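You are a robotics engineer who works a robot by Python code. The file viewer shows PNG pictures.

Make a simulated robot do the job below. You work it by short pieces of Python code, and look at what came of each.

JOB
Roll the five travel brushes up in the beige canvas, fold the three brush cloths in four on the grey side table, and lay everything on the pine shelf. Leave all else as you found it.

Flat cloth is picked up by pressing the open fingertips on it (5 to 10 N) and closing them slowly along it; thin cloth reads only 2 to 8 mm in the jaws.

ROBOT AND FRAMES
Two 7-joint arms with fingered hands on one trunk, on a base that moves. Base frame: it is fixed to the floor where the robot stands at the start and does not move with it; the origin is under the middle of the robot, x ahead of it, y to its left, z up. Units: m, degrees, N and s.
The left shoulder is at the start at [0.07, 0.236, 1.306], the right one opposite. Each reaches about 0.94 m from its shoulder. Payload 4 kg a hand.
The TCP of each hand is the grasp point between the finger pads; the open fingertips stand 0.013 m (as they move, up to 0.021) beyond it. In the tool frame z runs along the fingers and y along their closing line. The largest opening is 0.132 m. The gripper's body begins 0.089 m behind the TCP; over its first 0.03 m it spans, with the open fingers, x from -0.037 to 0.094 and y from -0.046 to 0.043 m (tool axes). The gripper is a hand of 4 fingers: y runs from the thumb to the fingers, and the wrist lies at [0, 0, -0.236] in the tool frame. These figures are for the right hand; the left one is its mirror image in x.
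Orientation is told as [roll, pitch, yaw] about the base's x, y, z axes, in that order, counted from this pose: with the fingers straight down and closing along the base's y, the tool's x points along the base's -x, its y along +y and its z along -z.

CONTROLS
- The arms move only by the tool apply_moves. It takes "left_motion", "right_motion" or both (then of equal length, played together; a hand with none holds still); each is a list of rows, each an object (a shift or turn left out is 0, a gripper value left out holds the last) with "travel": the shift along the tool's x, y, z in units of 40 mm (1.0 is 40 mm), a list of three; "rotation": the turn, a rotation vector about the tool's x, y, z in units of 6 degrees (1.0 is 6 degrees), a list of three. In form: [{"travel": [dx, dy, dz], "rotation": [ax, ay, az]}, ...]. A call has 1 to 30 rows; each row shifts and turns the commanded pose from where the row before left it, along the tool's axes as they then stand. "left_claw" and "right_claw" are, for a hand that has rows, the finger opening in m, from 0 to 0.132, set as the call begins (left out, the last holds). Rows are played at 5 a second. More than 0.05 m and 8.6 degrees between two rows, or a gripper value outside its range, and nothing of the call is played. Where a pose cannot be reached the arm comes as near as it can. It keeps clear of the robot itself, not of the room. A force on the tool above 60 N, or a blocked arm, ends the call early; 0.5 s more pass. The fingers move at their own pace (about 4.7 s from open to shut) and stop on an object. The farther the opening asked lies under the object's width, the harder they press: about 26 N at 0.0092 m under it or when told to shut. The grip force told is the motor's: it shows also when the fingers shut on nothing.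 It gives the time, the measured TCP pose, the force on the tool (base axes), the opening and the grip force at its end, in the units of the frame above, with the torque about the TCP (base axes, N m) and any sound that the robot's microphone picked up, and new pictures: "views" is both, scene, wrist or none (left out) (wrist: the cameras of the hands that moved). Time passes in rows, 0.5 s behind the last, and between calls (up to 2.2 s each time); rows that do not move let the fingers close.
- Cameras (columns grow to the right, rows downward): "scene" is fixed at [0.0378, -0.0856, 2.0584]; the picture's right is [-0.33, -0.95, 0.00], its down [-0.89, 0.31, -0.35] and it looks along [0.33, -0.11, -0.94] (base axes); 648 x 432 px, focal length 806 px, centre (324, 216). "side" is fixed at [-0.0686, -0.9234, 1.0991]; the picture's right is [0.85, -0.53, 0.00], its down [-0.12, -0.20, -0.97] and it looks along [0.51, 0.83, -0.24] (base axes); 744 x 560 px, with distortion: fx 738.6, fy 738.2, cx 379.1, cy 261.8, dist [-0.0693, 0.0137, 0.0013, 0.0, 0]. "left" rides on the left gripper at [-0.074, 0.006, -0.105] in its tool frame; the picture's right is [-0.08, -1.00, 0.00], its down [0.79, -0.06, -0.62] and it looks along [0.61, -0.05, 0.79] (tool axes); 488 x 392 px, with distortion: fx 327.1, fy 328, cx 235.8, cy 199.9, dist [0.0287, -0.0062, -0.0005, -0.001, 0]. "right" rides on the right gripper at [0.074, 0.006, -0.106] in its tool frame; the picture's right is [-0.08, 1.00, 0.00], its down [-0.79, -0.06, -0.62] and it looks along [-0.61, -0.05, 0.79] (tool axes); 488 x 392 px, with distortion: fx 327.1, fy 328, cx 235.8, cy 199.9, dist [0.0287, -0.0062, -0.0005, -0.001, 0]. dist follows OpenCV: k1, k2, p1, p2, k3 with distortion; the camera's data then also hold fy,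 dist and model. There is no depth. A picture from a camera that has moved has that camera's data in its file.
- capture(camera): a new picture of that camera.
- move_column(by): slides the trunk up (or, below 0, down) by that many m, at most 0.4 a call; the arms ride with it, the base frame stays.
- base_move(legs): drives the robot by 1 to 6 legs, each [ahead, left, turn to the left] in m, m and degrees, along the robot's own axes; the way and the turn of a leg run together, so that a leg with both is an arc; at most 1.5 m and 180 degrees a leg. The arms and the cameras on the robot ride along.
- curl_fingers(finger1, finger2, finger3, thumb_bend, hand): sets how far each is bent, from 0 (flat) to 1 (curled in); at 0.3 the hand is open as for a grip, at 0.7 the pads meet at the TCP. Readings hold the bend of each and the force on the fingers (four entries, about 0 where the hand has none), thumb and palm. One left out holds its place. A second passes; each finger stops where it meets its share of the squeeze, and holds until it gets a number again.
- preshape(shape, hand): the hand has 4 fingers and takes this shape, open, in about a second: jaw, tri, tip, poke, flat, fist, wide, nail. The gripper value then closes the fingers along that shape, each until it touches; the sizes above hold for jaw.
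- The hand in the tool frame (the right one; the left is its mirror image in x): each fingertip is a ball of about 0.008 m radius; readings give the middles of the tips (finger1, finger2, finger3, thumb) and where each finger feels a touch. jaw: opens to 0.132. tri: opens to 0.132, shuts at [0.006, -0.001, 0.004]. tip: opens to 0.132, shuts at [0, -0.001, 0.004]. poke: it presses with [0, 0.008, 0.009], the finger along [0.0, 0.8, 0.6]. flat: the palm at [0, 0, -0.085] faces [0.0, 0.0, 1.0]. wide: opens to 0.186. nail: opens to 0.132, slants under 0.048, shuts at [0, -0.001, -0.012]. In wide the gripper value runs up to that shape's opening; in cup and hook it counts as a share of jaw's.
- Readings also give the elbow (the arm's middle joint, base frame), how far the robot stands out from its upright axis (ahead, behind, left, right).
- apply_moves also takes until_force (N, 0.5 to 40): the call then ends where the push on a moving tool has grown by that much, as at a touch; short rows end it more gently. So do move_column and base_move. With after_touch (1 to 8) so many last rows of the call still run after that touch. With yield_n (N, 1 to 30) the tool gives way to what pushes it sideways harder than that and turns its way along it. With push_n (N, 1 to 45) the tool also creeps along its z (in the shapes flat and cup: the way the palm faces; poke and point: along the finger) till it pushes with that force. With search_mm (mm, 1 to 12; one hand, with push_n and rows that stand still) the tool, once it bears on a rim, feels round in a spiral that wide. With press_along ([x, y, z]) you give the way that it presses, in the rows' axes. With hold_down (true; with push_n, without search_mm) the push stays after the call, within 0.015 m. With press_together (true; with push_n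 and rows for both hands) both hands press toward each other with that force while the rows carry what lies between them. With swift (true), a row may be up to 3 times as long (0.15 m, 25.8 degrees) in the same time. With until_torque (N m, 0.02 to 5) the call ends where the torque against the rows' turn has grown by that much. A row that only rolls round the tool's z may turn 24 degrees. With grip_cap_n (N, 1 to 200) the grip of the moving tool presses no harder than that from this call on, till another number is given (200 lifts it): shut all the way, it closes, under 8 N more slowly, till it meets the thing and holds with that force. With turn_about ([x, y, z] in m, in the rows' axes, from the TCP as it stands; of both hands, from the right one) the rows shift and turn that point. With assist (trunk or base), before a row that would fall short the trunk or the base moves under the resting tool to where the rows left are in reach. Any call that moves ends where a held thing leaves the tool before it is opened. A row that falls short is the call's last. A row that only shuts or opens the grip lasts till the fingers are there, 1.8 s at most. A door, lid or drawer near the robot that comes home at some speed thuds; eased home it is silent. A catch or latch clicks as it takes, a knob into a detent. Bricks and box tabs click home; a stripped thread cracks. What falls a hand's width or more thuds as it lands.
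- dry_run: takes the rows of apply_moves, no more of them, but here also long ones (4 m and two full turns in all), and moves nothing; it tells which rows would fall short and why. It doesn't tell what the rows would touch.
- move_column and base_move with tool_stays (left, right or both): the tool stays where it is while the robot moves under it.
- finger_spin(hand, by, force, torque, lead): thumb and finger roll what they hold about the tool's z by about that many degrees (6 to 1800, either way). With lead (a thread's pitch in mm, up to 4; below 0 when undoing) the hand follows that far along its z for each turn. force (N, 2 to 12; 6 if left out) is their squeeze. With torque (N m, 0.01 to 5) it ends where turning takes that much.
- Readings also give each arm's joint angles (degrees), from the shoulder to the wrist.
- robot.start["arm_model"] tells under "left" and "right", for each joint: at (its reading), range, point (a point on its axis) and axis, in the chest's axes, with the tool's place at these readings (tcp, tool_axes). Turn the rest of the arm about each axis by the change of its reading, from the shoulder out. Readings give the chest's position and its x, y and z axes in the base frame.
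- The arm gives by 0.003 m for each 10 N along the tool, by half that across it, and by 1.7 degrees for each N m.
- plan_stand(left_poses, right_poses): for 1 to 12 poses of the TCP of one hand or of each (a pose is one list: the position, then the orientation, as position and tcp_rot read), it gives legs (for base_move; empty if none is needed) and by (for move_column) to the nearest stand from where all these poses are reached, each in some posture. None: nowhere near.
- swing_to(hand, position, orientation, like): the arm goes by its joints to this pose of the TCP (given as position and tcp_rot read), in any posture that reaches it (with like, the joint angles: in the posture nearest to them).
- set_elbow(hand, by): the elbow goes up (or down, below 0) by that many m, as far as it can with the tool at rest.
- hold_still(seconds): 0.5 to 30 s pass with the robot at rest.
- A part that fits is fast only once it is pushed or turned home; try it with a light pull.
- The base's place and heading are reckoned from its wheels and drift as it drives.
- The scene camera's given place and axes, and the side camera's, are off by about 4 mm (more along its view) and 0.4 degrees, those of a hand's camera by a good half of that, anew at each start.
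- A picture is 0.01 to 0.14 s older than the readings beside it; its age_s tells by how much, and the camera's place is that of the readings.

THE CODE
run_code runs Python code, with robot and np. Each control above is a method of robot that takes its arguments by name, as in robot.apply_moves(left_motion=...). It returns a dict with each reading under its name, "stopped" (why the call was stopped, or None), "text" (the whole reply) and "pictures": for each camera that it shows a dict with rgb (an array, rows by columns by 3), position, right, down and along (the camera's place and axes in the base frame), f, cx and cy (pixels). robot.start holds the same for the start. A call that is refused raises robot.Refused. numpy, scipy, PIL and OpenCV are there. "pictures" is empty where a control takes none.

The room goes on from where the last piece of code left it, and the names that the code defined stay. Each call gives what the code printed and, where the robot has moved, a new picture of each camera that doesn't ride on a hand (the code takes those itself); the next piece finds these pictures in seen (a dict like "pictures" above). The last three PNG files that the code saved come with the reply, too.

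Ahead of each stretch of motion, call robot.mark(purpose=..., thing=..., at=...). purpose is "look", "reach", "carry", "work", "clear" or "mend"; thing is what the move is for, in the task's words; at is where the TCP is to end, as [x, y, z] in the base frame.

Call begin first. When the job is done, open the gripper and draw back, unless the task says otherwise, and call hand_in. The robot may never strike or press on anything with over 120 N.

Request:
begin()

```text
The code runs in /workdir/runs/start0.
time_s: 0.0
left_position: [0.4079, 0.0126, 1.0396]
left_tcp_rot: [0.0, 0.3, -0.3]
left_force: [0.0, 0.0, 0.0]
left_wrist_torque: [0.0, 0.0, 0.0]
left_opening: 0.1317
left_grasp_force: 0.2
left_shape: jaw
left_bend: [0.3, 0.3, 0.3, 0.3]
left_finger forces: [0.0, 0.0, 0.1, 0.0, 0.0, 0.0]
left_fingertips: [[-0.0229, 0.0739, 0.0054], [0.0002, 0.0739, 0.0047], [0.0229, 0.0738, 0.005], [-0.0002, -0.0763, 0.0045]]
left_joint angles: [117.8, 12.6, -110.8, 117.9, -64.7, 17.5, -76.1]
left_elbow: [0.3809, 0.2831, 1.4571]
right_position: [0.44, -0.5315, 0.9873]
right_tcp_rot: [0.0, -0.3, 0.2]
right_force: [0.0, 0.0, 0.0]
right_wrist_torque: [0.0, 0.0, 0.0]
right_opening: 0.132
right_grasp_force: 0.1
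right_shape: jaw
right_bend: [0.3, 0.3, 0.3, 0.3]
right_finger forces: [0.0, 0.1, 0.1, 0.1, 0.0, 0.1]
right_fingertips: [[0.0232, 0.0745, 0.0049], [0.0, 0.0737, 0.0056], [-0.0226, 0.0738, 0.0052], [-0.0004, -0.0748, 0.003]]
right_joint angles: [-32.3, 111.5, 13.6, 100.8, -66.2, 13.8, 22.2]
right_elbow: [0.1682, -0.5559, 1.4029]
trunk travel left (down, up): [-0.785, 0.155]
robot x, y, heading: [0.001, -0.0015, 0.0]
stands out: [0.51, 0.29, 0.35, 0.63]
chest position: [0.0041, -0.0024, 1.3055]
chest axes: [[1.0, 0.0, -0.0031], [0.0, 1.0, 0.0018], [0.0031, -0.0018, 1.0]]
at 0 s; pictures: scene, side
```

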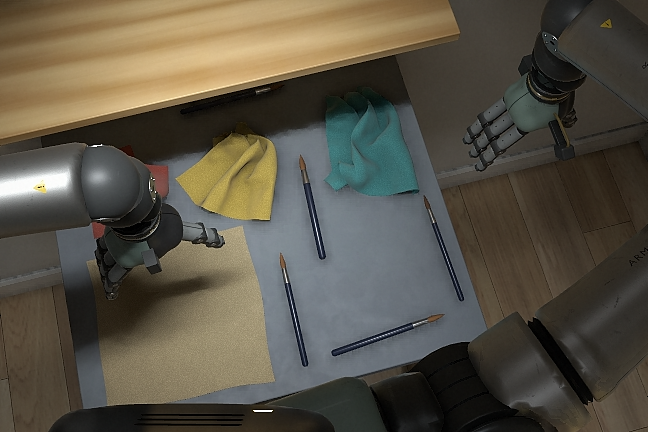

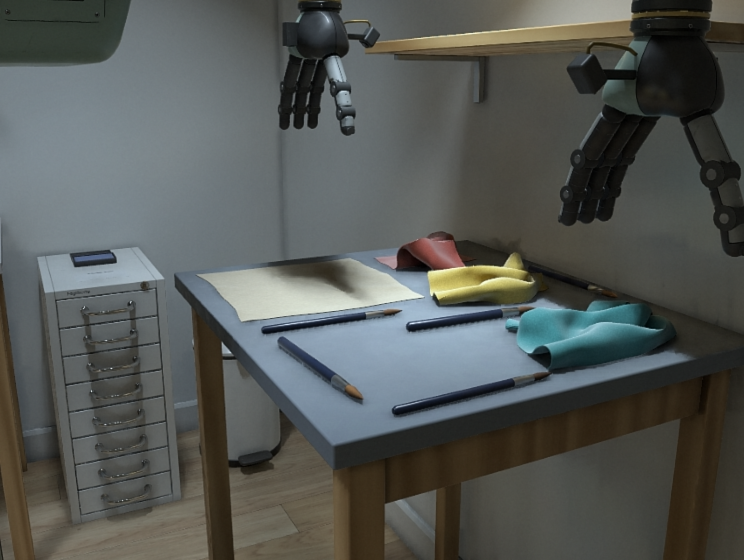

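```python
import numpy as np, cv2, json
from PIL import Image
print(robot.start.keys())
for k,v in robot.start['pictures'].items():
    print(k,{a:b for a,b in v.items() if a!='rgb'})
print(json.dumps(robot.start['arm_model'],default=str))
P={}
for c in ['scene','side','left','right']:
    r=robot.capture(camera=c)
    P[c]=r['pictures'][c]
    print(c,{a:b for a,b in P[c].items() if a!='rgb'})
def save(img,name,s=2,box=None,gamma=1.0):
    if box: img=img[box[1]:box[3],box[0]:box[2]]
    img=np.clip(255*(img/255.)**gamma,0,255).astype(np.uint8)
    img=cv2.resize(img,None,fx=s,fy=s,interpolation=cv2.INTER_CUBIC)
    Image.fromarray(img).save(name)
save(P['scene']['rgb'],'scene0.png',2.4,gamma=0.7)
save(P['left']['rgb'],'left0.png',2,gamma=0.8)
save(P['right']['rgb'],'right0.png',2,gamma=0.8)
```

```text
dict_keys(['stopped', 'text', 'time_s', 'left_position', 'left_tcp_rot', 'left_force', 'left_wrist_torque', 'left_opening', 'left_grasp_force', 'left_shape', 'left_bend', 'left_finger forces', 'left_fingertips', 'left_joint angles', 'left_elbow', 'right_position', 'right_tcp_rot', 'right_force', 'right_wrist_torque', 'right_opening', 'right_grasp_force', 'right_shape', 'right_bend', 'right_finger forces', 'right_fingertips', 'right_joint angles', 'right_elbow', 'trunk travel left (down, up)', 'robot x, y, heading', 'stands out', 'chest position', 'chest axes', 'pictures', 'arm_model'])
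scene {'position': array([ 0.0378, -0.0856,  2.0584]), 'right': array([-0.3256, -0.9455,  0.    ]), 'down': array([-0.8859,  0.3051, -0.3493]), 'along': array([ 0.3303, -0.1137, -0.937 ]), 'f': 806.1, 'cx': 324.0, 'cy': 216.0, 'age_s': 0.093}
right {'position': array([ 0.3644, -0.526 ,  1.0929]), 'right': array([0.0737, 0.9973, 0.    ]), 'down': array([ 0.7819, -0.0578,  0.6207]), 'along': array([ 0.619 , -0.0457, -0.7841]), 'f': 327.1, 'cx': 235.8, 'cy': 199.9, 'fy': 328.0, 'dist': array([ 0.0287, -0.0062, -0.0005, -0.001 ,  0.    ]), 'model': 'radial', 'age_s': 0.087}
left {'position': array([0.482 , 0.0178, 1.1448]), 'right': array([ 7.230e-02, -9.974e-01, -1.000e-04]), 'down': array([-0.7823, -0.0568,  0.6203]), 'along': array([-0.6187, -0.0448, -0.7843]), 'f': 327.1, 'cx': 235.8, 'cy': 199.9, 'fy': 328.0, 'dist': array([ 0.0287, -0.0062, -0.0005, -0.001 ,  0.    ]), 'model': 'radial', 'age_s': 0.103}
side {'position': array([-0.0686, -0.9234,  1.0991]), 'right': array([ 0.8502, -0.5264,  0.    ]), 'down': array([-0.1244, -0.2009, -0.9717]), 'along': array([ 0.5115,  0.8262, -0.2362]), 'f': 738.6, 'cx': 379.1, 'cy': 261.8, 'fy': 738.2, 'dist': array([-0.0693,  0.0137,  0.0013,  0.    ,  0.    ]), 'model': 'radial', 'age_s': 0.085}
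{"left": {"at": [117.77, 12.62, -110.78, 117.89, -64.68, 17.5, -76.11], "range": [[-66.0, 170.0], [-23.0, 147.0], [-147.0, 147.0], [2.0, 144.0], [-84.0, 84.0], [-115.0, 115.0], [-172.0, 172.0]], "point": [[0.066, 0.1646, 0.0002], [0.066, 0.2379, 0.0001], [0.1558, 0.2607, 0.0477], [0.3763, 0.2854, 0.152], [0.3782, 0.0233, 0.0481], [0.4012, 0.0173, -0.0267], [0.4012, 0.0171, -0.0817]], "axis": [[0.0, -1.0, 0.0018], [-0.4686, 0.0016, 0.8834], [-0.8621, -0.2193, -0.4569], [0.3696, 0.3447, -0.8629], [-0.9241, 0.2331, -0.3027], [0.2455, 0.9694, -0.0032], [-0.0013, 0.0036, 1.0]], "slides": [false, false, false, false, false, false, false], "tcp": [0.4015, 0.0164, -0.2631], "tool_axes": [[-1.0, 0.0056, -0.0013], [0.0056, 1.0, -0.0036], [0.0013, -0.0036, -1.0]]}, "right": {"at": [-32.26, 111.53, 13.59, 100.77, -66.17, 13.75, 22.2], "range": [[-66.0, 170.0], [-23.0, 147.0], [-147.0, 147.0], [2.0, 144.0], [-84.0, 84.0], [-115.0, 115.0], [-172.0, 172.0]], "point": [[0.066, -0.1599, 0.0008], [0.066, -0.2331, 0.0009], [0.0863, -0.33, 0.0335], [0.1632, -0.5534, 0.0991], [0.4231, -0.5093, -0.0007], [0.4311, -0.5269, -0.0768], [0.4317, -0.5271, -0.1318]], "axis": [[0.0, -1.0, 0.0018], [-0.8473, 0.001, 0.5311], [0.1949, -0.9297, 0.3126], [0.2812, 0.3583, 0.8902], [0.367, -0.8973, 0.2453], [0.9247, 0.3806, 0.0086], [0.0109, -0.0039, -0.9999]], "slides": [false, false, false, false, false, false, false], "tcp": [0.4336, -0.5278, -0.3131], "tool_axes": [[-0.9999, -0.0031, -0.0109], [-0.003, 1.0, -0.004], [0.0109, -0.0039, -0.9999]]}}
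scene {'position': array([ 0.0378, -0.0856,  2.0584]), 'right': array([-0.3256, -0.9455,  0.    ]), 'down': array([-0.8859,  0.3051, -0.3493]), 'along': array([ 0.3303, -0.1137, -0.937 ]), 'f': 806.1, 'cx': 324.0, 'cy': 216.0, 'age_s': 0.093}
side {'position': array([-0.0686, -0.9234,  1.0991]), 'right': array([ 0.8502, -0.5264,  0.    ]), 'down': array([-0.1244, -0.2009, -0.9717]), 'along': array([ 0.5115,  0.8262, -0.2362]), 'f': 738.6, 'cx': 379.1, 'cy': 261.8, 'fy': 738.2, 'dist': array([-0.0693,  0.0137,  0.0013,  0.    ,  0.    ]), 'model': 'radial', 'age_s': 0.085}
left {'position': array([0.482 , 0.0178, 1.1448]), 'right': array([ 7.230e-02, -9.974e-01, -1.000e-04]), 'down': array([-0.7823, -0.0568,  0.6203]), 'along': array([-0.6187, -0.0448, -0.7843]), 'f': 327.1, 'cx': 235.8, 'cy': 199.9, 'fy': 328.0, 'dist': array([ 0.0287, -0.0062, -0.0005, -0.001 ,  0.    ]), 'model': 'radial', 'age_s': 0.103}
right {'position': array([ 0.3644, -0.526 ,  1.0929]), 'right': array([0.0737, 0.9973, 0.    ]), 'down': array([ 0.7819, -0.0578,  0.6207]), 'along': array([ 0.619 , -0.0457, -0.7841]), 'f': 327.1, 'cx': 235.8, 'cy': 199.9, 'fy': 328.0, 'dist': array([ 0.0287, -0.0062, -0.0005, -0.001 ,  0.    ]), 'model': 'radial', 'age_s': 0.087}
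at 0 s; pictures: scene0.png, left0.png, right0.png
```

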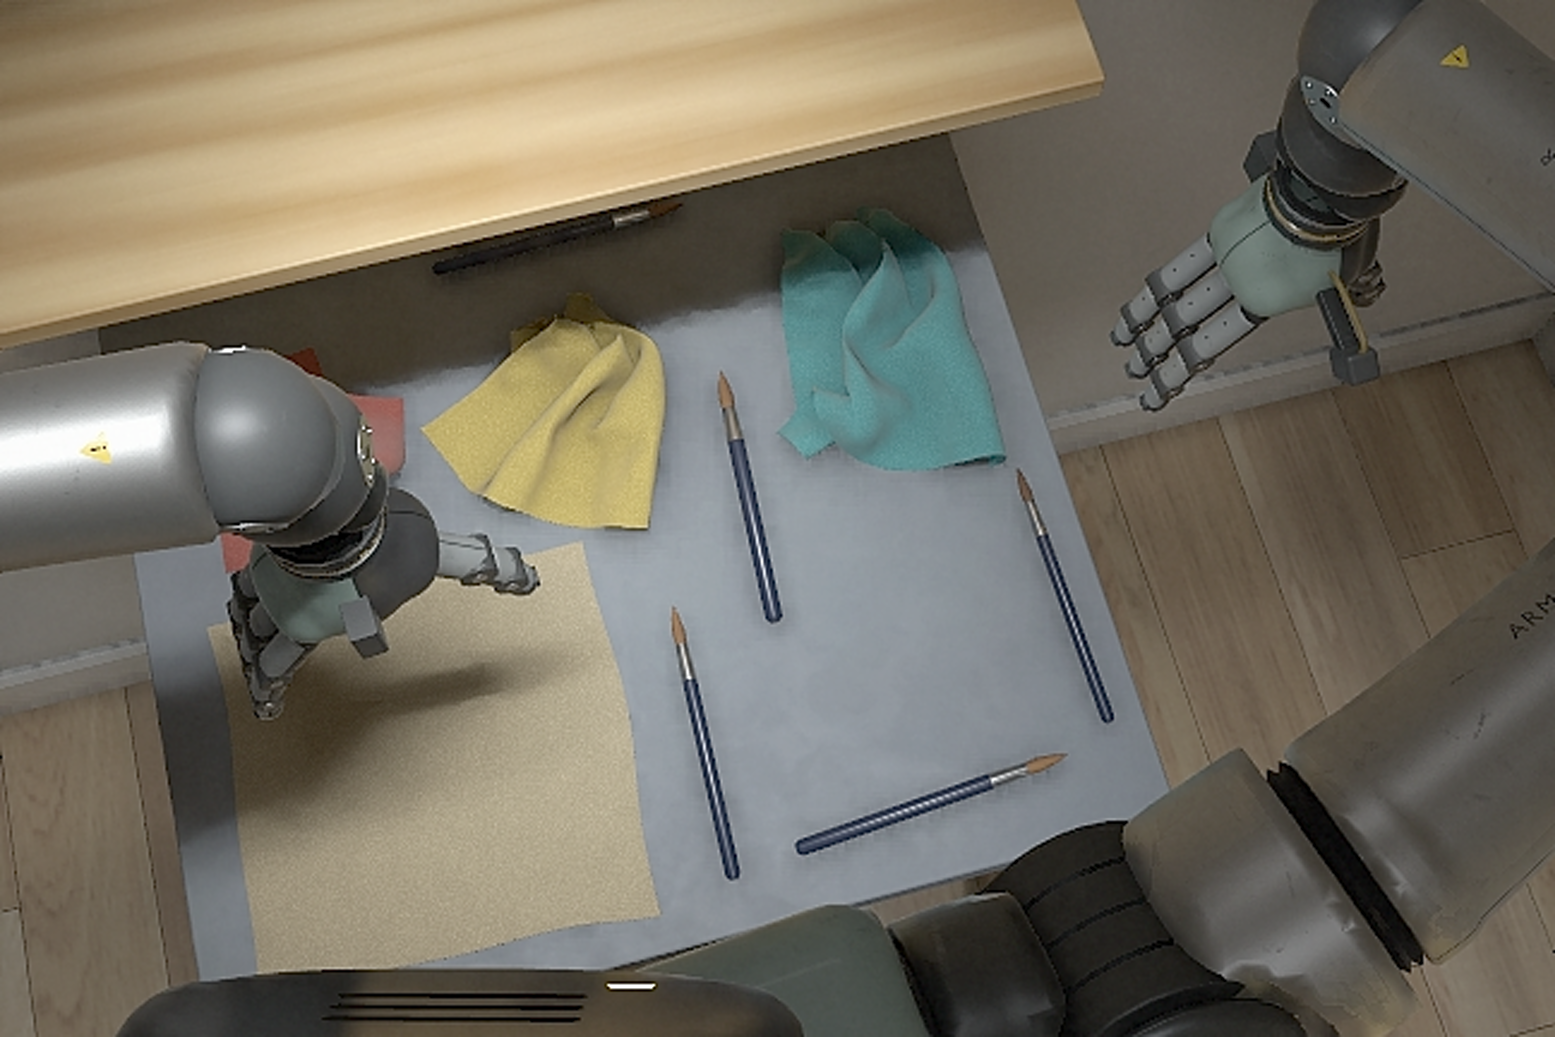

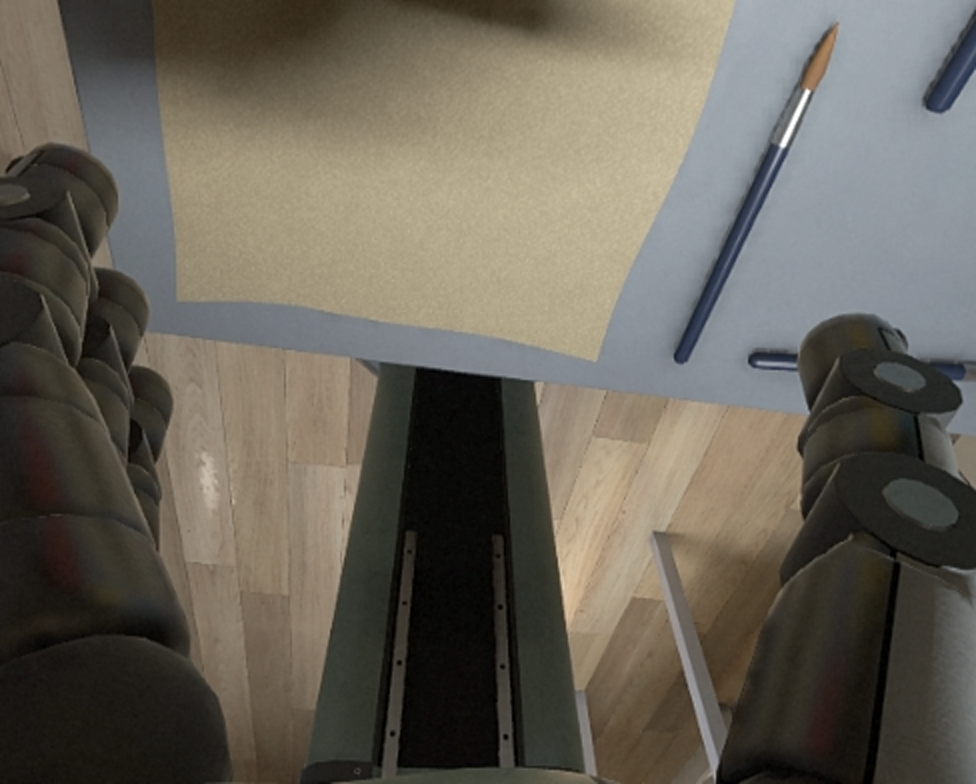

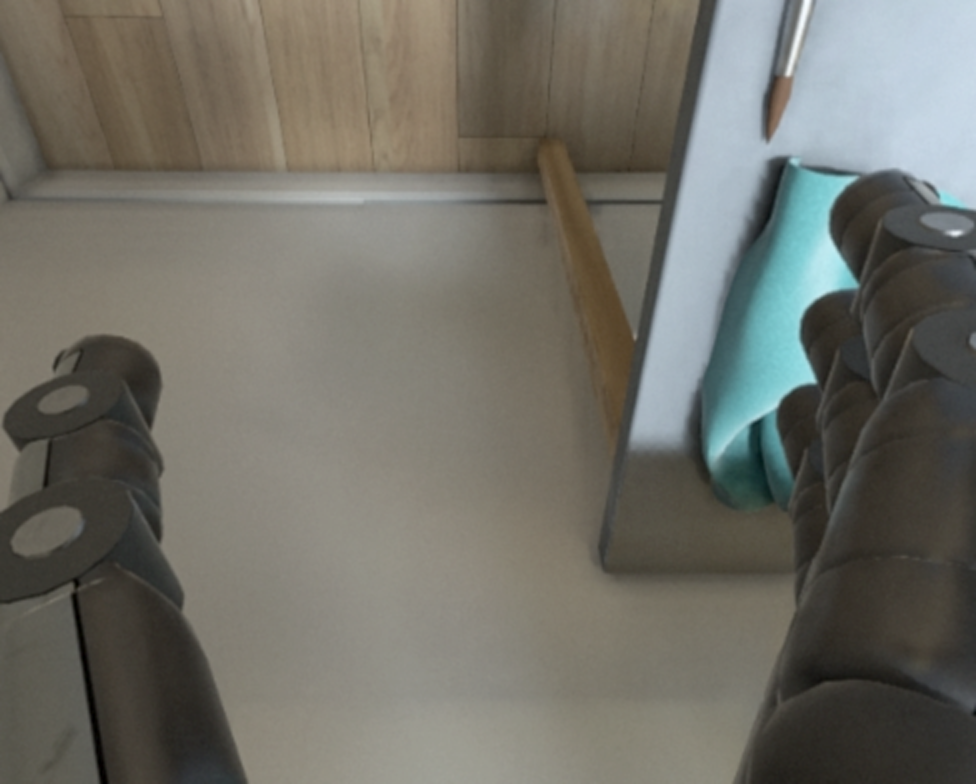

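```python
def ray(cam,u,v):
    fx=cam['f']; fy=cam.get('fy',fx)
    if 'dist' in cam:
        K=np.array([[fx,0,cam['cx']],[0,fy,cam['cy']],[0,0,1.]])
        p=cv2.undistortPoints(np.array([[[u,v]]],float),K,np.array(cam['dist'],float))[0,0]
    else: p=np.array([(u-cam['cx'])/fx,(v-cam['cy'])/fy])
    d=np.array(cam['along'])+p[0]*np.array(cam['right'])+p[1]*np.array(cam['down'])
    return np.array(cam['position']),d/np.linalg.norm(d)
def onz(cam,u,v,z):
    o,d=ray(cam,u,v); return o+d*(z-o[2])/d[2]
def proj(cam,X):
    X=np.atleast_2d(np.array(X,float))-np.array(cam['position'])
    x=X@np.array(cam['right']);y=X@np.array(cam['down']);z=X@np.array(cam['along'])
    x=x/z;y=y/z
    if 'dist' in cam:
        k1,k2,p1,p2,k3=cam['dist']; r2=x*x+y*y
        f=1+k1*r2+k2*r2*r2+k3*r2**3
        x,y=x*f+2*p1*x*y+p2*(r2+2*x*x), y*f+p1*(r2+2*y*y)+2*p2*x*y
    return np.stack([cam['f']*x+cam['cx'],cam.get('fy',cam['f'])*y+cam['cy']],-1)
def tri(*obs):
    A=np.zeros((3,3));b=np.zeros(3);rs=[]
    for cam,u,v in obs:
        o,d=ray(cam,u,v);M=np.eye(3)-np.outer(d,d);A+=M;b+=M@o;rs.append((o,M))
    X=np.linalg.solve(A,b)
    return X.round(4),[round(float(np.linalg.norm(M@(X-o))),4) for o,M in rs]
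def avg(c,n=6):
    ims=[robot.capture(camera=c)['pictures'][c] for i in range(n)]
    p=dict(ims[-1]); p['rgb']=np.mean([i['rgb'].astype(float) for i in ims],0).round().astype(np.uint8); return p
S0=avg('scene');D0=avg('side')
save(D0['rgb'],'side0.png',2.6,box=(160,180,744,480),gamma=0.7)
save(D0['rgb'],'side0b.png',4,box=(360,210,744,390),gamma=0.6)
save(S0['rgb'],'scene0b.png',4,box=(80,50,470,270),gamma=0.6)
```

```text
at 0 s; pictures: side0.png, side0b.png, scene0b.png
```

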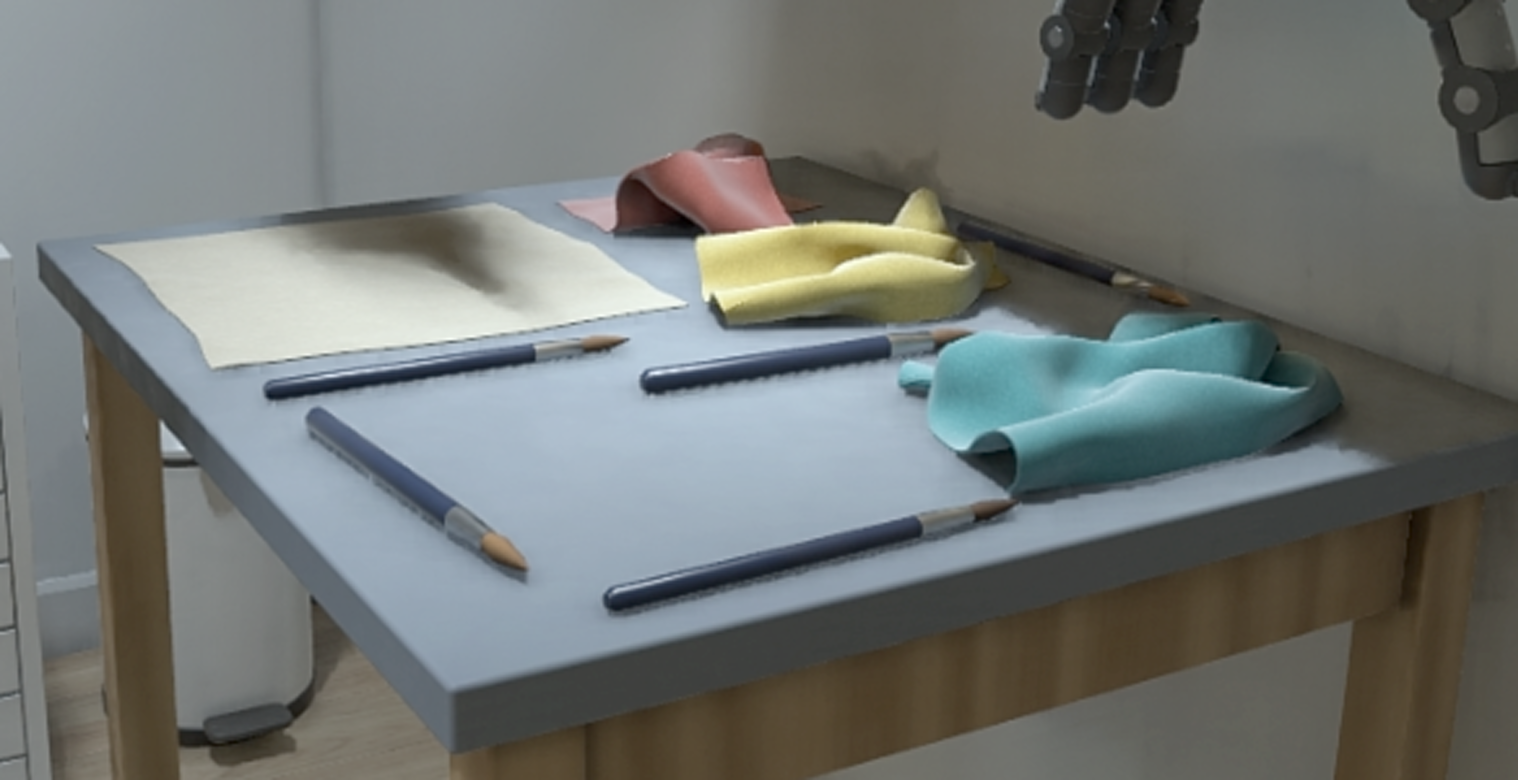

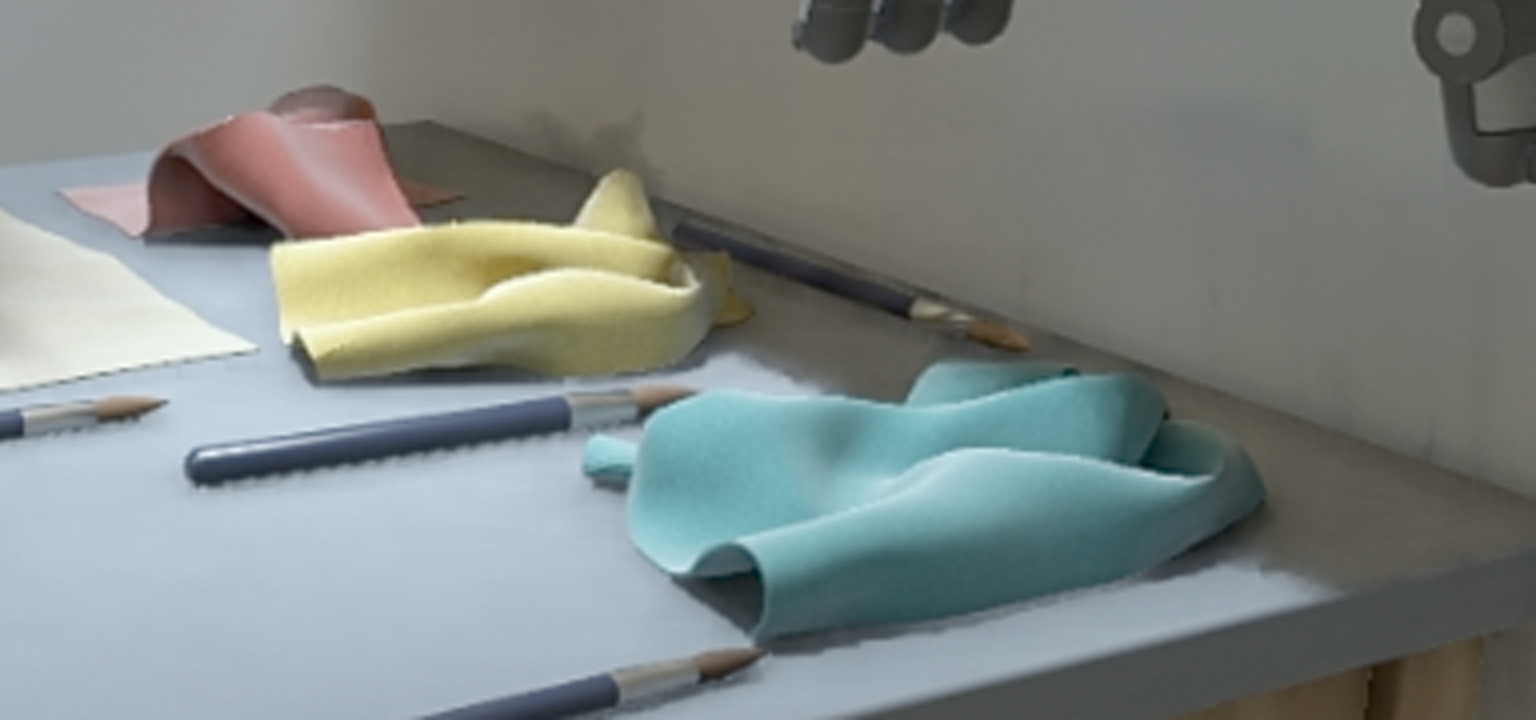

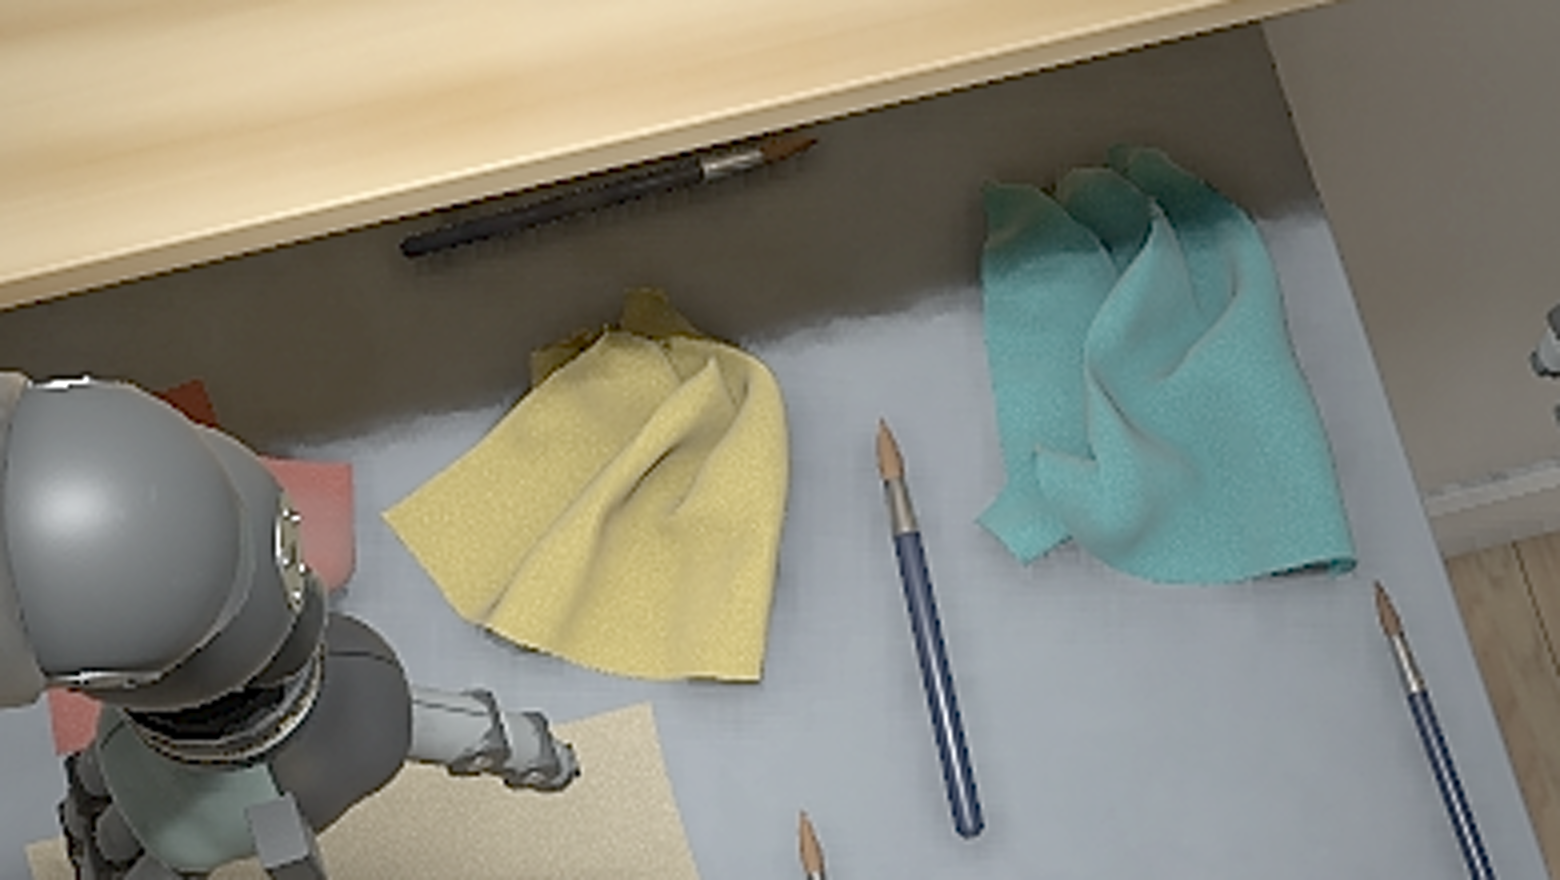

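```python
def s24(u,v): return (S0,(u+.5)/2.4-.5,(v+.5)/2.4-.5)
def d26(u,v): return (D0,160+(u+.5)/2.6-.5,180+(v+.5)/2.6-.5)
def l2(u,v): return (P['left'],(u+.5)/2-.5,(v+.5)/2-.5)
def r2(u,v): return (P['right'],(u+.5)/2-.5,(v+.5)/2-.5)
print('canvas near right',tri(s24(660,916),d26(212,368),l2(598,361)))
print('canvas far right',tri(s24(582,542),d26(689,304)))
print('canvas far left',tri(s24(207,628),d26(496,203)))
print('canvas near left',tri(d26(95,245),l2(177,301)))
print('A tip',tri(s24(674,606),d26(630,339),l2(837,22)),'end',tri(s24(733,880),d26(264,390),l2(680,362)))
print('B tip',tri(s24(722,371),d26(975,333)),'end',tri(s24(775,623),d26(640,381)))
print('C tip',tri(s24(1018,467),d26(1018,504),r2(768,142)),'end',tri(s24(1109,723),d26(603,600)))
print('D tip',tri(s24(1066,757),d26(527,570)),'end',tri(s24(796,849),d26(311,413),l2(748,360)))
print('E tip',tri(s24(684,204),d26(1190,303)),'end',tri(s24(432,269),d26(958,228)))
for n,p in dict(nr=(453,692),nl=(38,243),fl=(797,155)).items(): print(n,onz(*d26(*p),0.80))
print('far right', onz(*r2(605,570),0.80))
save(D0['rgb'],'side0c.png',4,box=(340,0,744,130),gamma=0.7)
```

```text
canvas near right (array([ 0.2493, -0.078 ,  0.8052]), [0.0023, 0.0013, 0.0019])
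canvas far right (array([ 0.5103, -0.1057,  0.8046]), [0.0026, 0.0026])
canvas far left (array([0.5349, 0.1521, 0.8056]), [0.0041, 0.0041])
canvas near left (array([0.2759, 0.1761, 0.8077]), [0.0011, 0.0011])
A tip (array([ 0.4431, -0.1499,  0.8078]), [0.0009, 0.0023, 0.0016]) end (array([ 0.2549, -0.129 ,  0.8082]), [0.0017, 0.0011, 0.0011])
B tip (array([ 0.5983, -0.2366,  0.8087]), [0.001, 0.001]) end (array([ 0.4092, -0.2113,  0.8094]), [0.0013, 0.0013])
C tip (array([ 0.4616, -0.408 ,  0.8054]), [0.0006, 0.0005, 0.0008]) end (array([ 0.2705, -0.398 ,  0.8067]), [0.0003, 0.0003])
D tip (array([ 0.2592, -0.3627,  0.8071]), [0.0006, 0.0006]) end (array([ 0.2598, -0.1722,  0.8087]), [0.0018, 0.0012, 0.0018])
E tip (array([ 0.7379, -0.2543,  0.8067]), [0.0028, 0.0028]) end (array([ 0.7455, -0.0641,  0.8073]), [0.0021, 0.0021])
nr [ 0.19857917 -0.41904374  0.8       ]
nl [0.25608018 0.2317209  0.8       ]
fl [0.82302268 0.19190293 0.8       ]
far right [ 0.75678575 -0.45951582  0.8       ]
at 0 s; pictures: side0c.png
```

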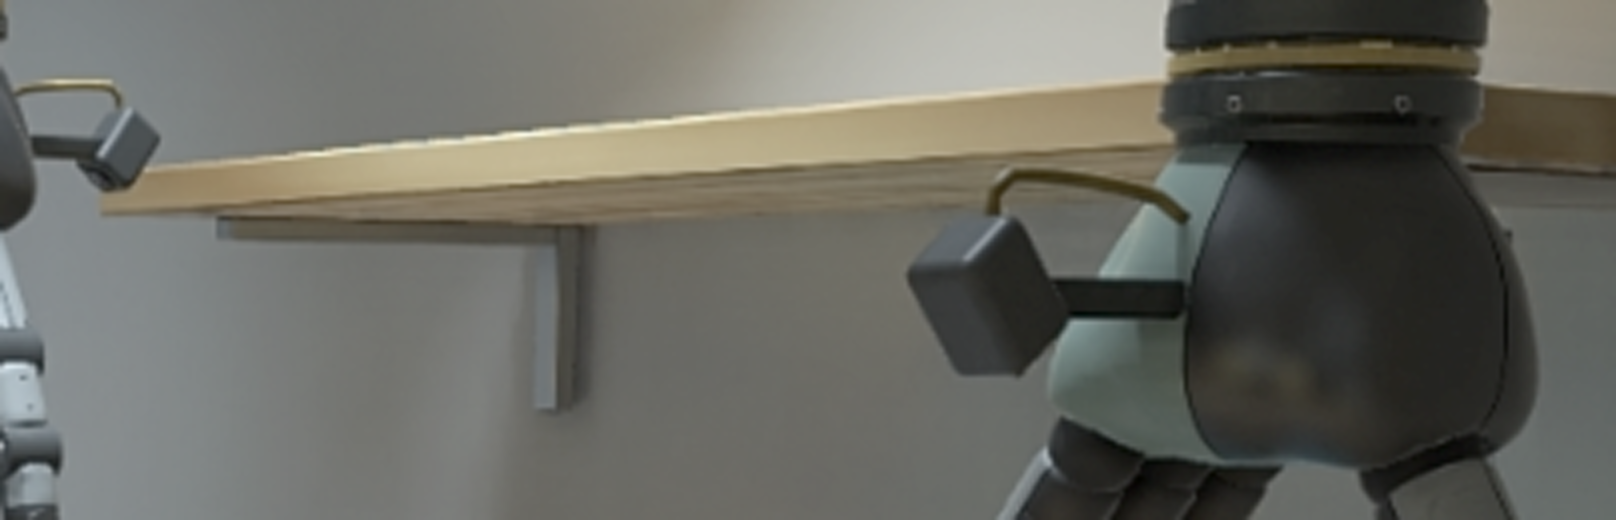

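```python
def plane(a,b):
    o,d1=ray(*a);_,d2=ray(*b);n=np.cross(d1,d2);n/=np.linalg.norm(n);return n,n@o
def hit(obs,pl):
    o,d=ray(*obs);return (o+d*(pl[1]-pl[0]@o)/(pl[0]@d)).round(4)
def d4(u,v): return (D0,340+(u+.5)/4-.5,(v+.5)/4-.5)
pl=plane(d4(140,170),d4(1165,80))
print('top edge',hit(s24(0,333),pl),hit(s24(1102,80),pl))
pl2=plane(d4(102,213),d4(1165,145))
print('bottom edge',hit(s24(0,350),pl2),hit(s24(1100,97),pl2))
pls=plane(s24(0,350),s24(1100,97))
print('left end',hit(d4(102,213),pls))
ZT=0.803
def topdown(cam,z=ZT,x0=0.15,x1=0.85,y0=-0.5,y1=0.28,res=0.0006,gamma=0.65,name=None,grid=0.05,pts=None):
    xs=np.arange(x1,x0,-res);ys=np.arange(y1,y0,-res)
    X,Y=np.meshgrid(xs,ys,indexing='ij')
    W=np.stack([X.ravel(),Y.ravel(),np.full(X.size,z)],1)
    uv=proj(cam,W).astype(np.float32).reshape(X.shape+(2,))
    behind=((W-cam['position'])@cam['along']).reshape(X.shape)<0.02
    uv[behind]=-10
    im=cv2.remap(cam['rgb'],uv[...,0],uv[...,1],cv2.INTER_CUBIC)
    im=np.clip(255*(im/255.)**gamma,0,255).astype(np.uint8)
    if grid:
        ov=im.copy()
        for x in np.arange(np.ceil(x0/grid)*grid,x1,grid):
            r=int(round((x1-x)/res));cv2.line(ov,(0,r),(im.shape[1],r),(255,255,255),1)
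        for y in np.arange(np.ceil(y0/grid)*grid,y1,grid):
            c=int(round((y1-y)/res));cv2.line(ov,(c,0),(c,im.shape[0]),(255,255,255),1)
        im=cv2.addWeighted(im,0.7,ov,0.3,0)
        for x in np.arange(np.ceil(x0/grid)*grid,x1,grid):
            r=int(round((x1-x)/res));cv2.putText(im,'%.2f'%x,(2,r-2),0,0.45,(255,0,0),1)
        for y in np.arange(np.ceil(y0/grid)*grid,y1,grid):
            c=int(round((y1-y)/res));cv2.putText(im,'%.2f'%y,(c+2,12),0,0.45,(255,0,0),1)
    if pts is not None:
        for p in pts: cv2.circle(im,(int(round((y1-p[1])/res)),int(round((x1-p[0])/res))),4,(255,0,255),1)
    if name: Image.fromarray(im).save(name)
    return im
topdown(S0,name='top0.png');
```

```text
top edge [0.5785 0.1492 1.1646] [ 0.5362 -0.4421  1.1621]
bottom edge [0.5784 0.1553 1.1487] [ 0.5352 -0.4432  1.1464]
left end [0.5793 0.1673 1.1487]
at 0 s; pictures: top0.png
```

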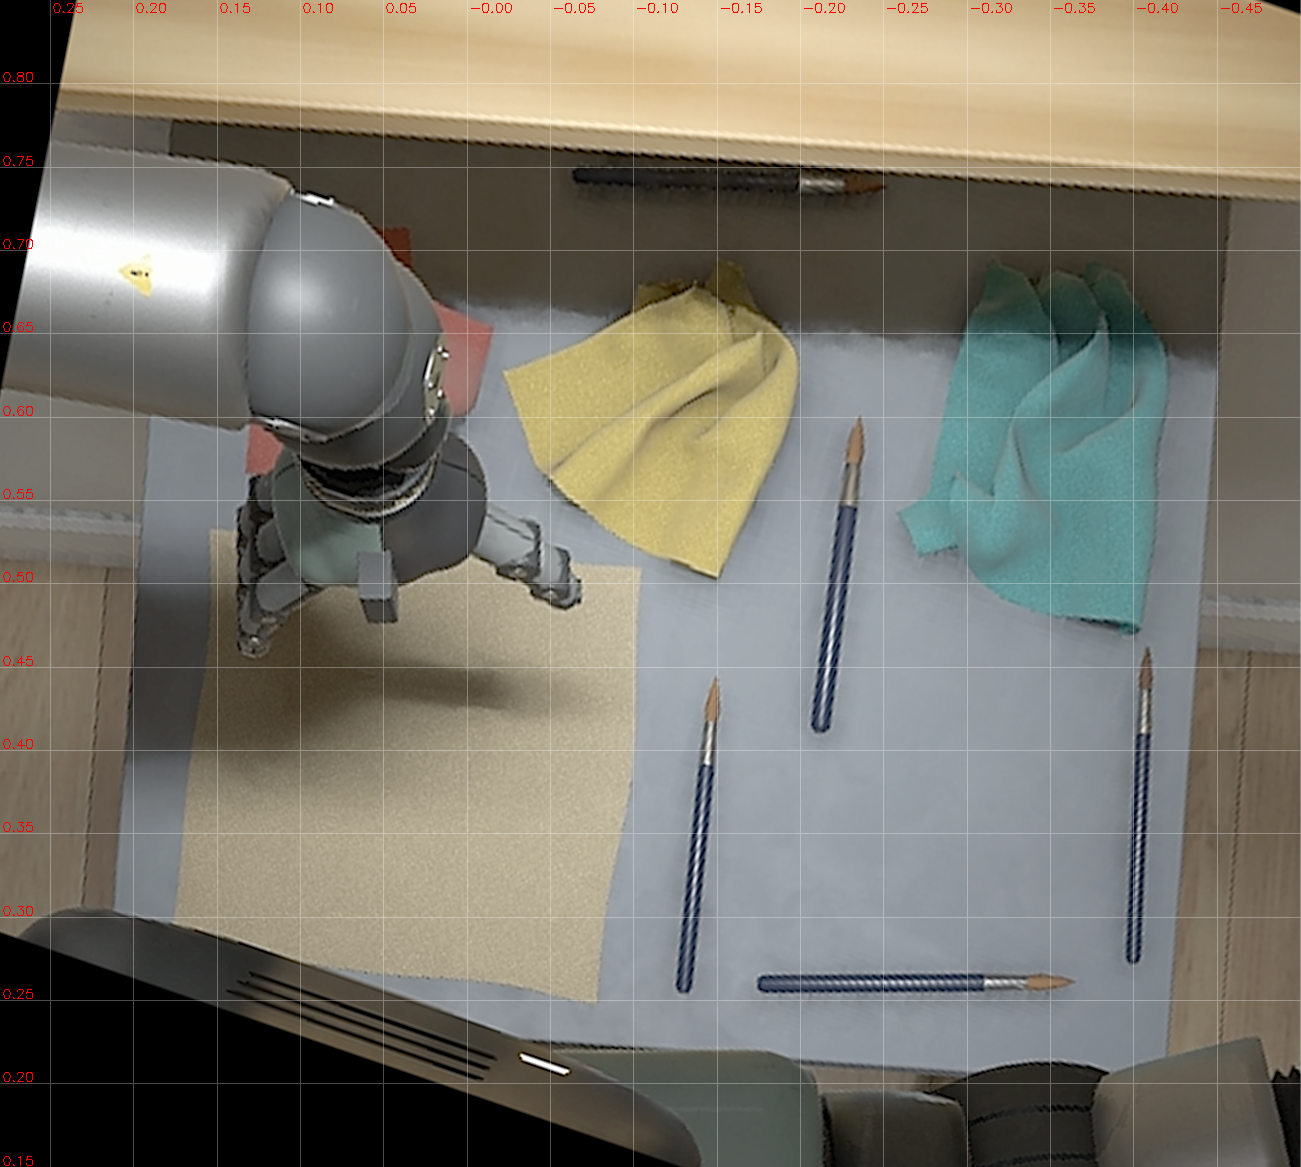

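```python
import time
print('skirting foot',onz(*s24(1062,455),0),onz(*s24(1530,341),0),onz(*r2(60,170),0),onz(*r2(660,173),0), onz(*s24(0,715),0))
plw=plane(r2(20,203),r2(660,203))
print('skirting top/wall',hit(s24(1050,420),plw),hit(s24(1540,297),plw))
print('far edge',onz(*d26(797,155),ZT),onz(*d26(1190,298),ZT),onz(*d26(1510,400),ZT),onz(*r2(605,570),ZT),onz(*r2(790,573),ZT))
from scipy.spatial.transform import Rotation as Rot
from scipy.optimize import least_squares
R0=np.diag([-1.,1,-1])
def RM(rpy): return Rot.from_euler('xyz',rpy,degrees=True).as_matrix()@R0
def RPY(R): return Rot.from_matrix(R@R0).as_euler('xyz',degrees=True)
def Rx(a): return Rot.from_euler('x',a,degrees=True).as_matrix()
def Ry(a): return Rot.from_euler('y',a,degrees=True).as_matrix()
def Rz(a): return Rot.from_euler('z',a,degrees=True).as_matrix()
AM=robot.start['arm_model']
ST=dict(robot.start)
def fk(h,q,chest=None):
    m=AM[h];R=np.eye(3);t=np.zeros(3);pts=[]
    for i in range(7):
        p=np.array(m['point'][i]);a=np.array(m['axis'][i]);a=a/np.linalg.norm(a)
        pts.append(R@p+t)
        Ri=Rot.from_rotvec(a*np.radians(q[i]-m['at'][i])).as_matrix()
        t=R@(p-Ri@p)+t;R=R@Ri
    tcp=R@np.array(m['tcp'])+t;Rt=R@np.array(m['tool_axes']).T
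    c=np.array(ST['chest position']) if chest is None else np.array(chest);C=np.array(ST['chest axes']).T
    return c+C@tcp,C@Rt,np.array([c+C@p for p in pts])
for h in ['left','right']:
    p,R,pts=fk(h,ST[h+'_joint angles']);print(h,p.round(4),RPY(R).round(1));print(pts.round(3))
print(robot.start['text'])
help(robot)
```

```text
skirting foot [ 0.73156266 -0.66938016  0.        ] [ 0.6869185  -1.24386901  0.        ] [ 0.69584487 -1.2312329   0.        ] [ 0.77030241 -0.24197422  0.        ] [0.82439918 0.5443146  0.        ]
skirting top/wall [ 0.5282 -0.4751  0.6925] [ 0.5116 -0.8981  0.6596]
far edge [0.81407963 0.18071634 0.803     ] [ 0.76113346 -0.23792633  0.803     ] [ 0.75418143 -0.43762537  0.803     ] [ 0.75276678 -0.46019678  0.803     ] [ 0.76501391 -0.32978576  0.803     ]
left [0.4048 0.0147 1.0412] [-0.1  0.1 -0.3]
[[0.07  0.162 1.306]
 [0.07  0.235 1.306]
 [0.16  0.258 1.353]
 [0.381 0.283 1.457]
 [0.382 0.021 1.352]
 [0.405 0.015 1.278]
 [0.405 0.015 1.223]]
right [ 0.4362 -0.5293  0.9897] [-0.1 -0.4  0.2]
[[ 0.07  -0.162  1.306]
 [ 0.07  -0.236  1.306]
 [ 0.09  -0.332  1.338]
 [ 0.168 -0.556  1.403]
 [ 0.427 -0.512  1.302]
 [ 0.435 -0.529  1.226]
 [ 0.435 -0.529  1.171]]
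time_s: 0.0
left_position: [0.4079, 0.0126, 1.0396]
left_tcp_rot: [0.0, 0.3, -0.3]
left_force: [0.0, 0.0, 0.0]
left_wrist_torque: [0.0, 0.0, 0.0]
left_opening: 0.1317
left_grasp_force: 0.2
left_shape: jaw
left_bend: [0.3, 0.3, 0.3, 0.3]
left_finger forces: [0.0, 0.0, 0.1, 0.0, 0.0, 0.0]
left_fingertips: [[-0.0229, 0.0739, 0.0054], [0.0002, 0.0739, 0.0047], [0.0229, 0.0738, 0.005], [-0.0002, -0.0763, 0.0045]]
left_joint angles: [117.8, 12.6, -110.8, 117.9, -64.7, 17.5, -76.1]
left_elbow: [0.3809, 0.2831, 1.4571]
right_position: [0.44, -0.5315, 0.9873]
right_tcp_rot: [0.0, -0.3, 0.2]
right_force: [0.0, 0.0, 0.0]
right_wrist_torque: [0.0, 0.0, 0.0]
right_opening: 0.132
right_grasp_force: 0.1
right_shape: jaw
right_bend: [0.3, 0.3, 0.3, 0.3]
right_finger forces: [0.0, 0.1, 0.1, 0.1, 0.0, 0.1]
right_fingertips: [[0.0232, 0.0745, 0.0049], [0.0, 0.0737, 0.0056], [-0.0226, 0.0738, 0.0052], [-0.0004, -0.0748, 0.003]]
right_joint angles: [-32.3, 111.5, 13.6, 100.8, -66.2, 13.8, 22.2]
right_elbow: [0.1682, -0.5559, 1.4029]
trunk travel left (down, up): [-0.785, 0.155]
robot x, y, heading: [0.001, -0.0015, 0.0]
stands out: [0.51, 0.29, 0.35, 0.63]
chest position: [0.0041, -0.0024, 1.3055]
chest axes: [[1.0, 0.0, -0.0031], [0.0, 1.0, 0.0018], [0.0031, -0.0018, 1.0]]
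Help on Robot in module __main__ object:

class Robot(builtins.object)
 |  Methods defined here:
 |
 |  __getattr__(self, name)
 |
 |  __init__(self)
 |      Initialize self.  See help(type(self)) for accurate signature.
 |
 |  ----------------------------------------------------------------------
 |  Data descriptors defined here:
 |
 |  __dict__
 |      dictionary for instance variables
 |
 |  __weakref__
 |      list of weak references to the object
 |
 |  ----------------------------------------------------------------------
 |  Data and other attributes defined here:
 |
 |  Refused = <class '__main__.Refused'>
at 0 s; pictures: none, as the robot has not moved
```

```python
from scipy.spatial.transform import Slerp
from scipy.interpolate import PchipInterpolator
TY=-4.2  # table yaw
E1=Rz(TY)@np.array([1.,0,0]);E2=Rz(TY)@np.array([0,1.,0])
SH0=np.array([0.5358,-0.4425,0])
def shelf_dist(p):
    d=np.atleast_2d(p)-SH0
    a=d@E1;b=d@E2;z=d[:,2]
    da=np.maximum(np.maximum(-a,a-0.26),0);db=np.maximum(np.maximum(-b,b-0.615),0);dz=np.maximum(np.maximum(1.146-z,z-1.164),0)
    return np.sqrt(da**2+db**2+dz**2)
def wall_dist(p): return (np.array([0.79,-0.15,0])-np.atleast_2d(p))@E1
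def table_dist(p):
    d=np.atleast_2d(p)-np.array([0.203,-0.42,0]);a=d@E1;b=d@E2
    da=np.maximum(np.maximum(-a,a-0.56),0);db=np.maximum(np.maximum(-b,b-0.645),0);dz=np.maximum(d[:,2]-ZT,0)
    return np.sqrt(da**2+db**2+dz**2)
def spheres(h,q,chest=None):
    p,R,pts=fk(h,q,chest);S=[]
    for a,b,r0,r1 in [(pts[1],pts[3],.06,.06),(pts[3],pts[4],.058,.045),(pts[4],pts[5],.047,.045),(pts[5],p+R@[0,0,-.11],.045,.048)]:
        for t in np.linspace(0,1,7): S.append(np.r_[a+(b-a)*t,r0+(r1-r0)*t])
    S.append(np.r_[p+R@[0.076*(1 if h=='right' else -1),0.006,-0.11],.022])
    return np.array(S)
def clear(h,q,chest=None):
    S=spheres(h,q,chest)
    return dict(shelf=round(float((shelf_dist(S[:,:3])-S[:,3]).min()),3),wall=round(float((wall_dist(S[:,:3])-S[:,3]).min()),3),table=round(float((table_dist(S[:,:3])-S[:,3]).min()),3))
def ik(h,p,R,q0,chest=None,w=0.0003):
    rg=np.array(AM[h]['range']);q0=np.clip(np.array(q0,float),rg[:,0]+2.1,rg[:,1]-2.1)
    def f(q):
        pp,RR,_=fk(h,q,chest)
        return np.r_[(pp-p)*10,Rot.from_matrix(RR@R.T).as_rotvec()*2,w*(q-q0)*0.3]
    s=least_squares(f,q0,bounds=(rg[:,0]+2,rg[:,1]-2),max_nfev=60)
    return s.x,float(np.linalg.norm(s.fun[:6]))
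def family(h,p,R,chest=None,n=25,seed=0):
    rg=np.array(AM[h]['range']);rs=np.random.RandomState(seed);out=[]
    for i in range(n):
        q,e=ik(h,np.array(p),R,rg[:,0]+rs.rand(7)*(rg[:,1]-rg[:,0]),chest,w=0.00003)
        if e<0.01 and all(np.abs(q-o).max()>10 for o in out): out.append(q)
    out.sort(key=lambda q:fk(h,q,chest)[2][3][2])
    for q in out: print('  ',q.round(0),'elbow',fk(h,q,chest)[2][3].round(2),clear(h,q,chest))
    return out
t=time.time()
for h,yaw in [('right',-92),('right',88),('left',88),('left',-92)]:
  for dz in [0,-0.2]:
    ch=np.array(ST['chest position'])+[0,0,dz]
    R=Ry(-15)@RM([0,0,yaw])
    print(h,yaw,dz,R[:,2].round(2));family(h,[0.742,-0.145,0.815],R,ch,n=12)
print(time.time()-t)
```

```text
right -92 0 [ 0.26  0.   -0.97]
   [ 43.  -4.  -9.  48.  -1. -76.  13.] elbow [ 0.33 -0.2   1.07] {'shelf': 0.051, 'wall': 0.029, 'table': 0.07}
   [ 46.   1. -15.  44. -28. -72.  41.] elbow [ 0.34 -0.23  1.09] {'shelf': 0.037, 'wall': 0.029, 'table': 0.07}
   [ 45. -12.  -0.  43.  32. -71. -22.] elbow [ 0.33 -0.16  1.09] {'shelf': 0.041, 'wall': 0.029, 'table': 0.07}
   [ 57.   5. -34.  32. -51. -56.  71.] elbow [ 0.37 -0.25  1.14] {'shelf': -0.002, 'wall': 0.029, 'table': 0.07}
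   [ 71.   3. -81.  22. -59. -17. 103.] elbow [ 0.4  -0.22  1.2 ] {'shelf': -0.047, 'wall': 0.029, 'table': 0.07}
right -92 -0.2 [ 0.26  0.   -0.97]
   [  50.   -6.   -4.   68.  -12. -103.   20.] elbow [ 0.35 -0.2   0.91] {'shelf': 0.058, 'wall': 0.029, 'table': 0.043}
   [  51.   -4.  -14.   66.   24. -103.   -7.] elbow [ 0.36 -0.2   0.91] {'shelf': 0.058, 'wall': 0.029, 'table': 0.047}
   [  54.   -7.    7.   61.  -49. -104.   50.] elbow [ 0.37 -0.19  0.93] {'shelf': 0.058, 'wall': 0.029, 'table': 0.064}
   [  60.   -7.   11.   50.  -73. -103.   71.] elbow [ 0.38 -0.2   0.96] {'shelf': 0.058, 'wall': 0.029, 'table': 0.07}
   [ 89.  13. -84.  45. -81. -12. 123.] elbow [ 0.42 -0.28  1.1 ] {'shelf': -0.021, 'wall': 0.029, 'table': 0.07}
right 88 0 [ 0.26  0.   -0.97]
   [ 44. -11.  -3.  44.  27. -72. 163.] elbow [ 0.33 -0.17  1.08] {'shelf': 0.045, 'wall': 0.029, 'table': 0.07}
   [ 48. -15.   5.  39.  40. -66. 148.] elbow [ 0.34 -0.15  1.1 ] {'shelf': 0.032, 'wall': 0.029, 'table': 0.07}
   [  51.    4.  -22.   39.  -41.  -66. -123.] elbow [ 0.36 -0.25  1.11] {'shelf': 0.019, 'wall': 0.029, 'table': 0.07}
   [ 67.   5. -63.  23. -59. -32. -88.] elbow [ 0.4  -0.24  1.18] {'shelf': -0.036, 'wall': 0.029, 'table': 0.07}
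   [ 71.   3. -82.  22. -59. -17. -77.] elbow [ 0.4  -0.22  1.2 ] {'shelf': -0.047, 'wall': 0.029, 'table': 0.07}
   [  83.    2. -135.   38.  -43.   17.  -36.] elbow [ 0.41 -0.23  1.24] {'shelf': -0.049, 'wall': 0.029, 'table': 0.07}
   [ 85. -19. 139.  41.  35.  22.  49.] elbow [ 0.4  -0.14  1.25] {'shelf': -0.049, 'wall': 0.029, 'table': 0.07}
right 88 -0.2 [ 0.26  0.   -0.97]
   [  53.   -4.  -19.   63.   41. -103.  159.] elbow [ 0.36 -0.2   0.92] {'shelf': 0.058, 'wall': 0.029, 'table': 0.058}
   [  58.   -7.   11.   53.  -68. -104. -114.] elbow [ 0.38 -0.2   0.95] {'shelf': 0.058, 'wall': 0.029, 'table': 0.07}
   [ 88.  13. -80.  44. -82. -16. -59.] elbow [ 0.42 -0.28  1.1 ] {'shelf': -0.02, 'wall': 0.029, 'table': 0.07}
   [  95.   13. -101.   50.  -74.    1.  -50.] elbow [ 0.41 -0.28  1.13] {'shelf': -0.027, 'wall': 0.029, 'table': 0.07}
left 88 0 [ 0.26  0.   -0.97]
left 88 -0.2 [ 0.26  0.   -0.97]
left -92 0 [ 0.26  0.   -0.97]
left -92 -0.2 [ 0.26  0.   -0.97]
5.781651973724365
at 0 s; pictures: none, as the robot has not moved
```

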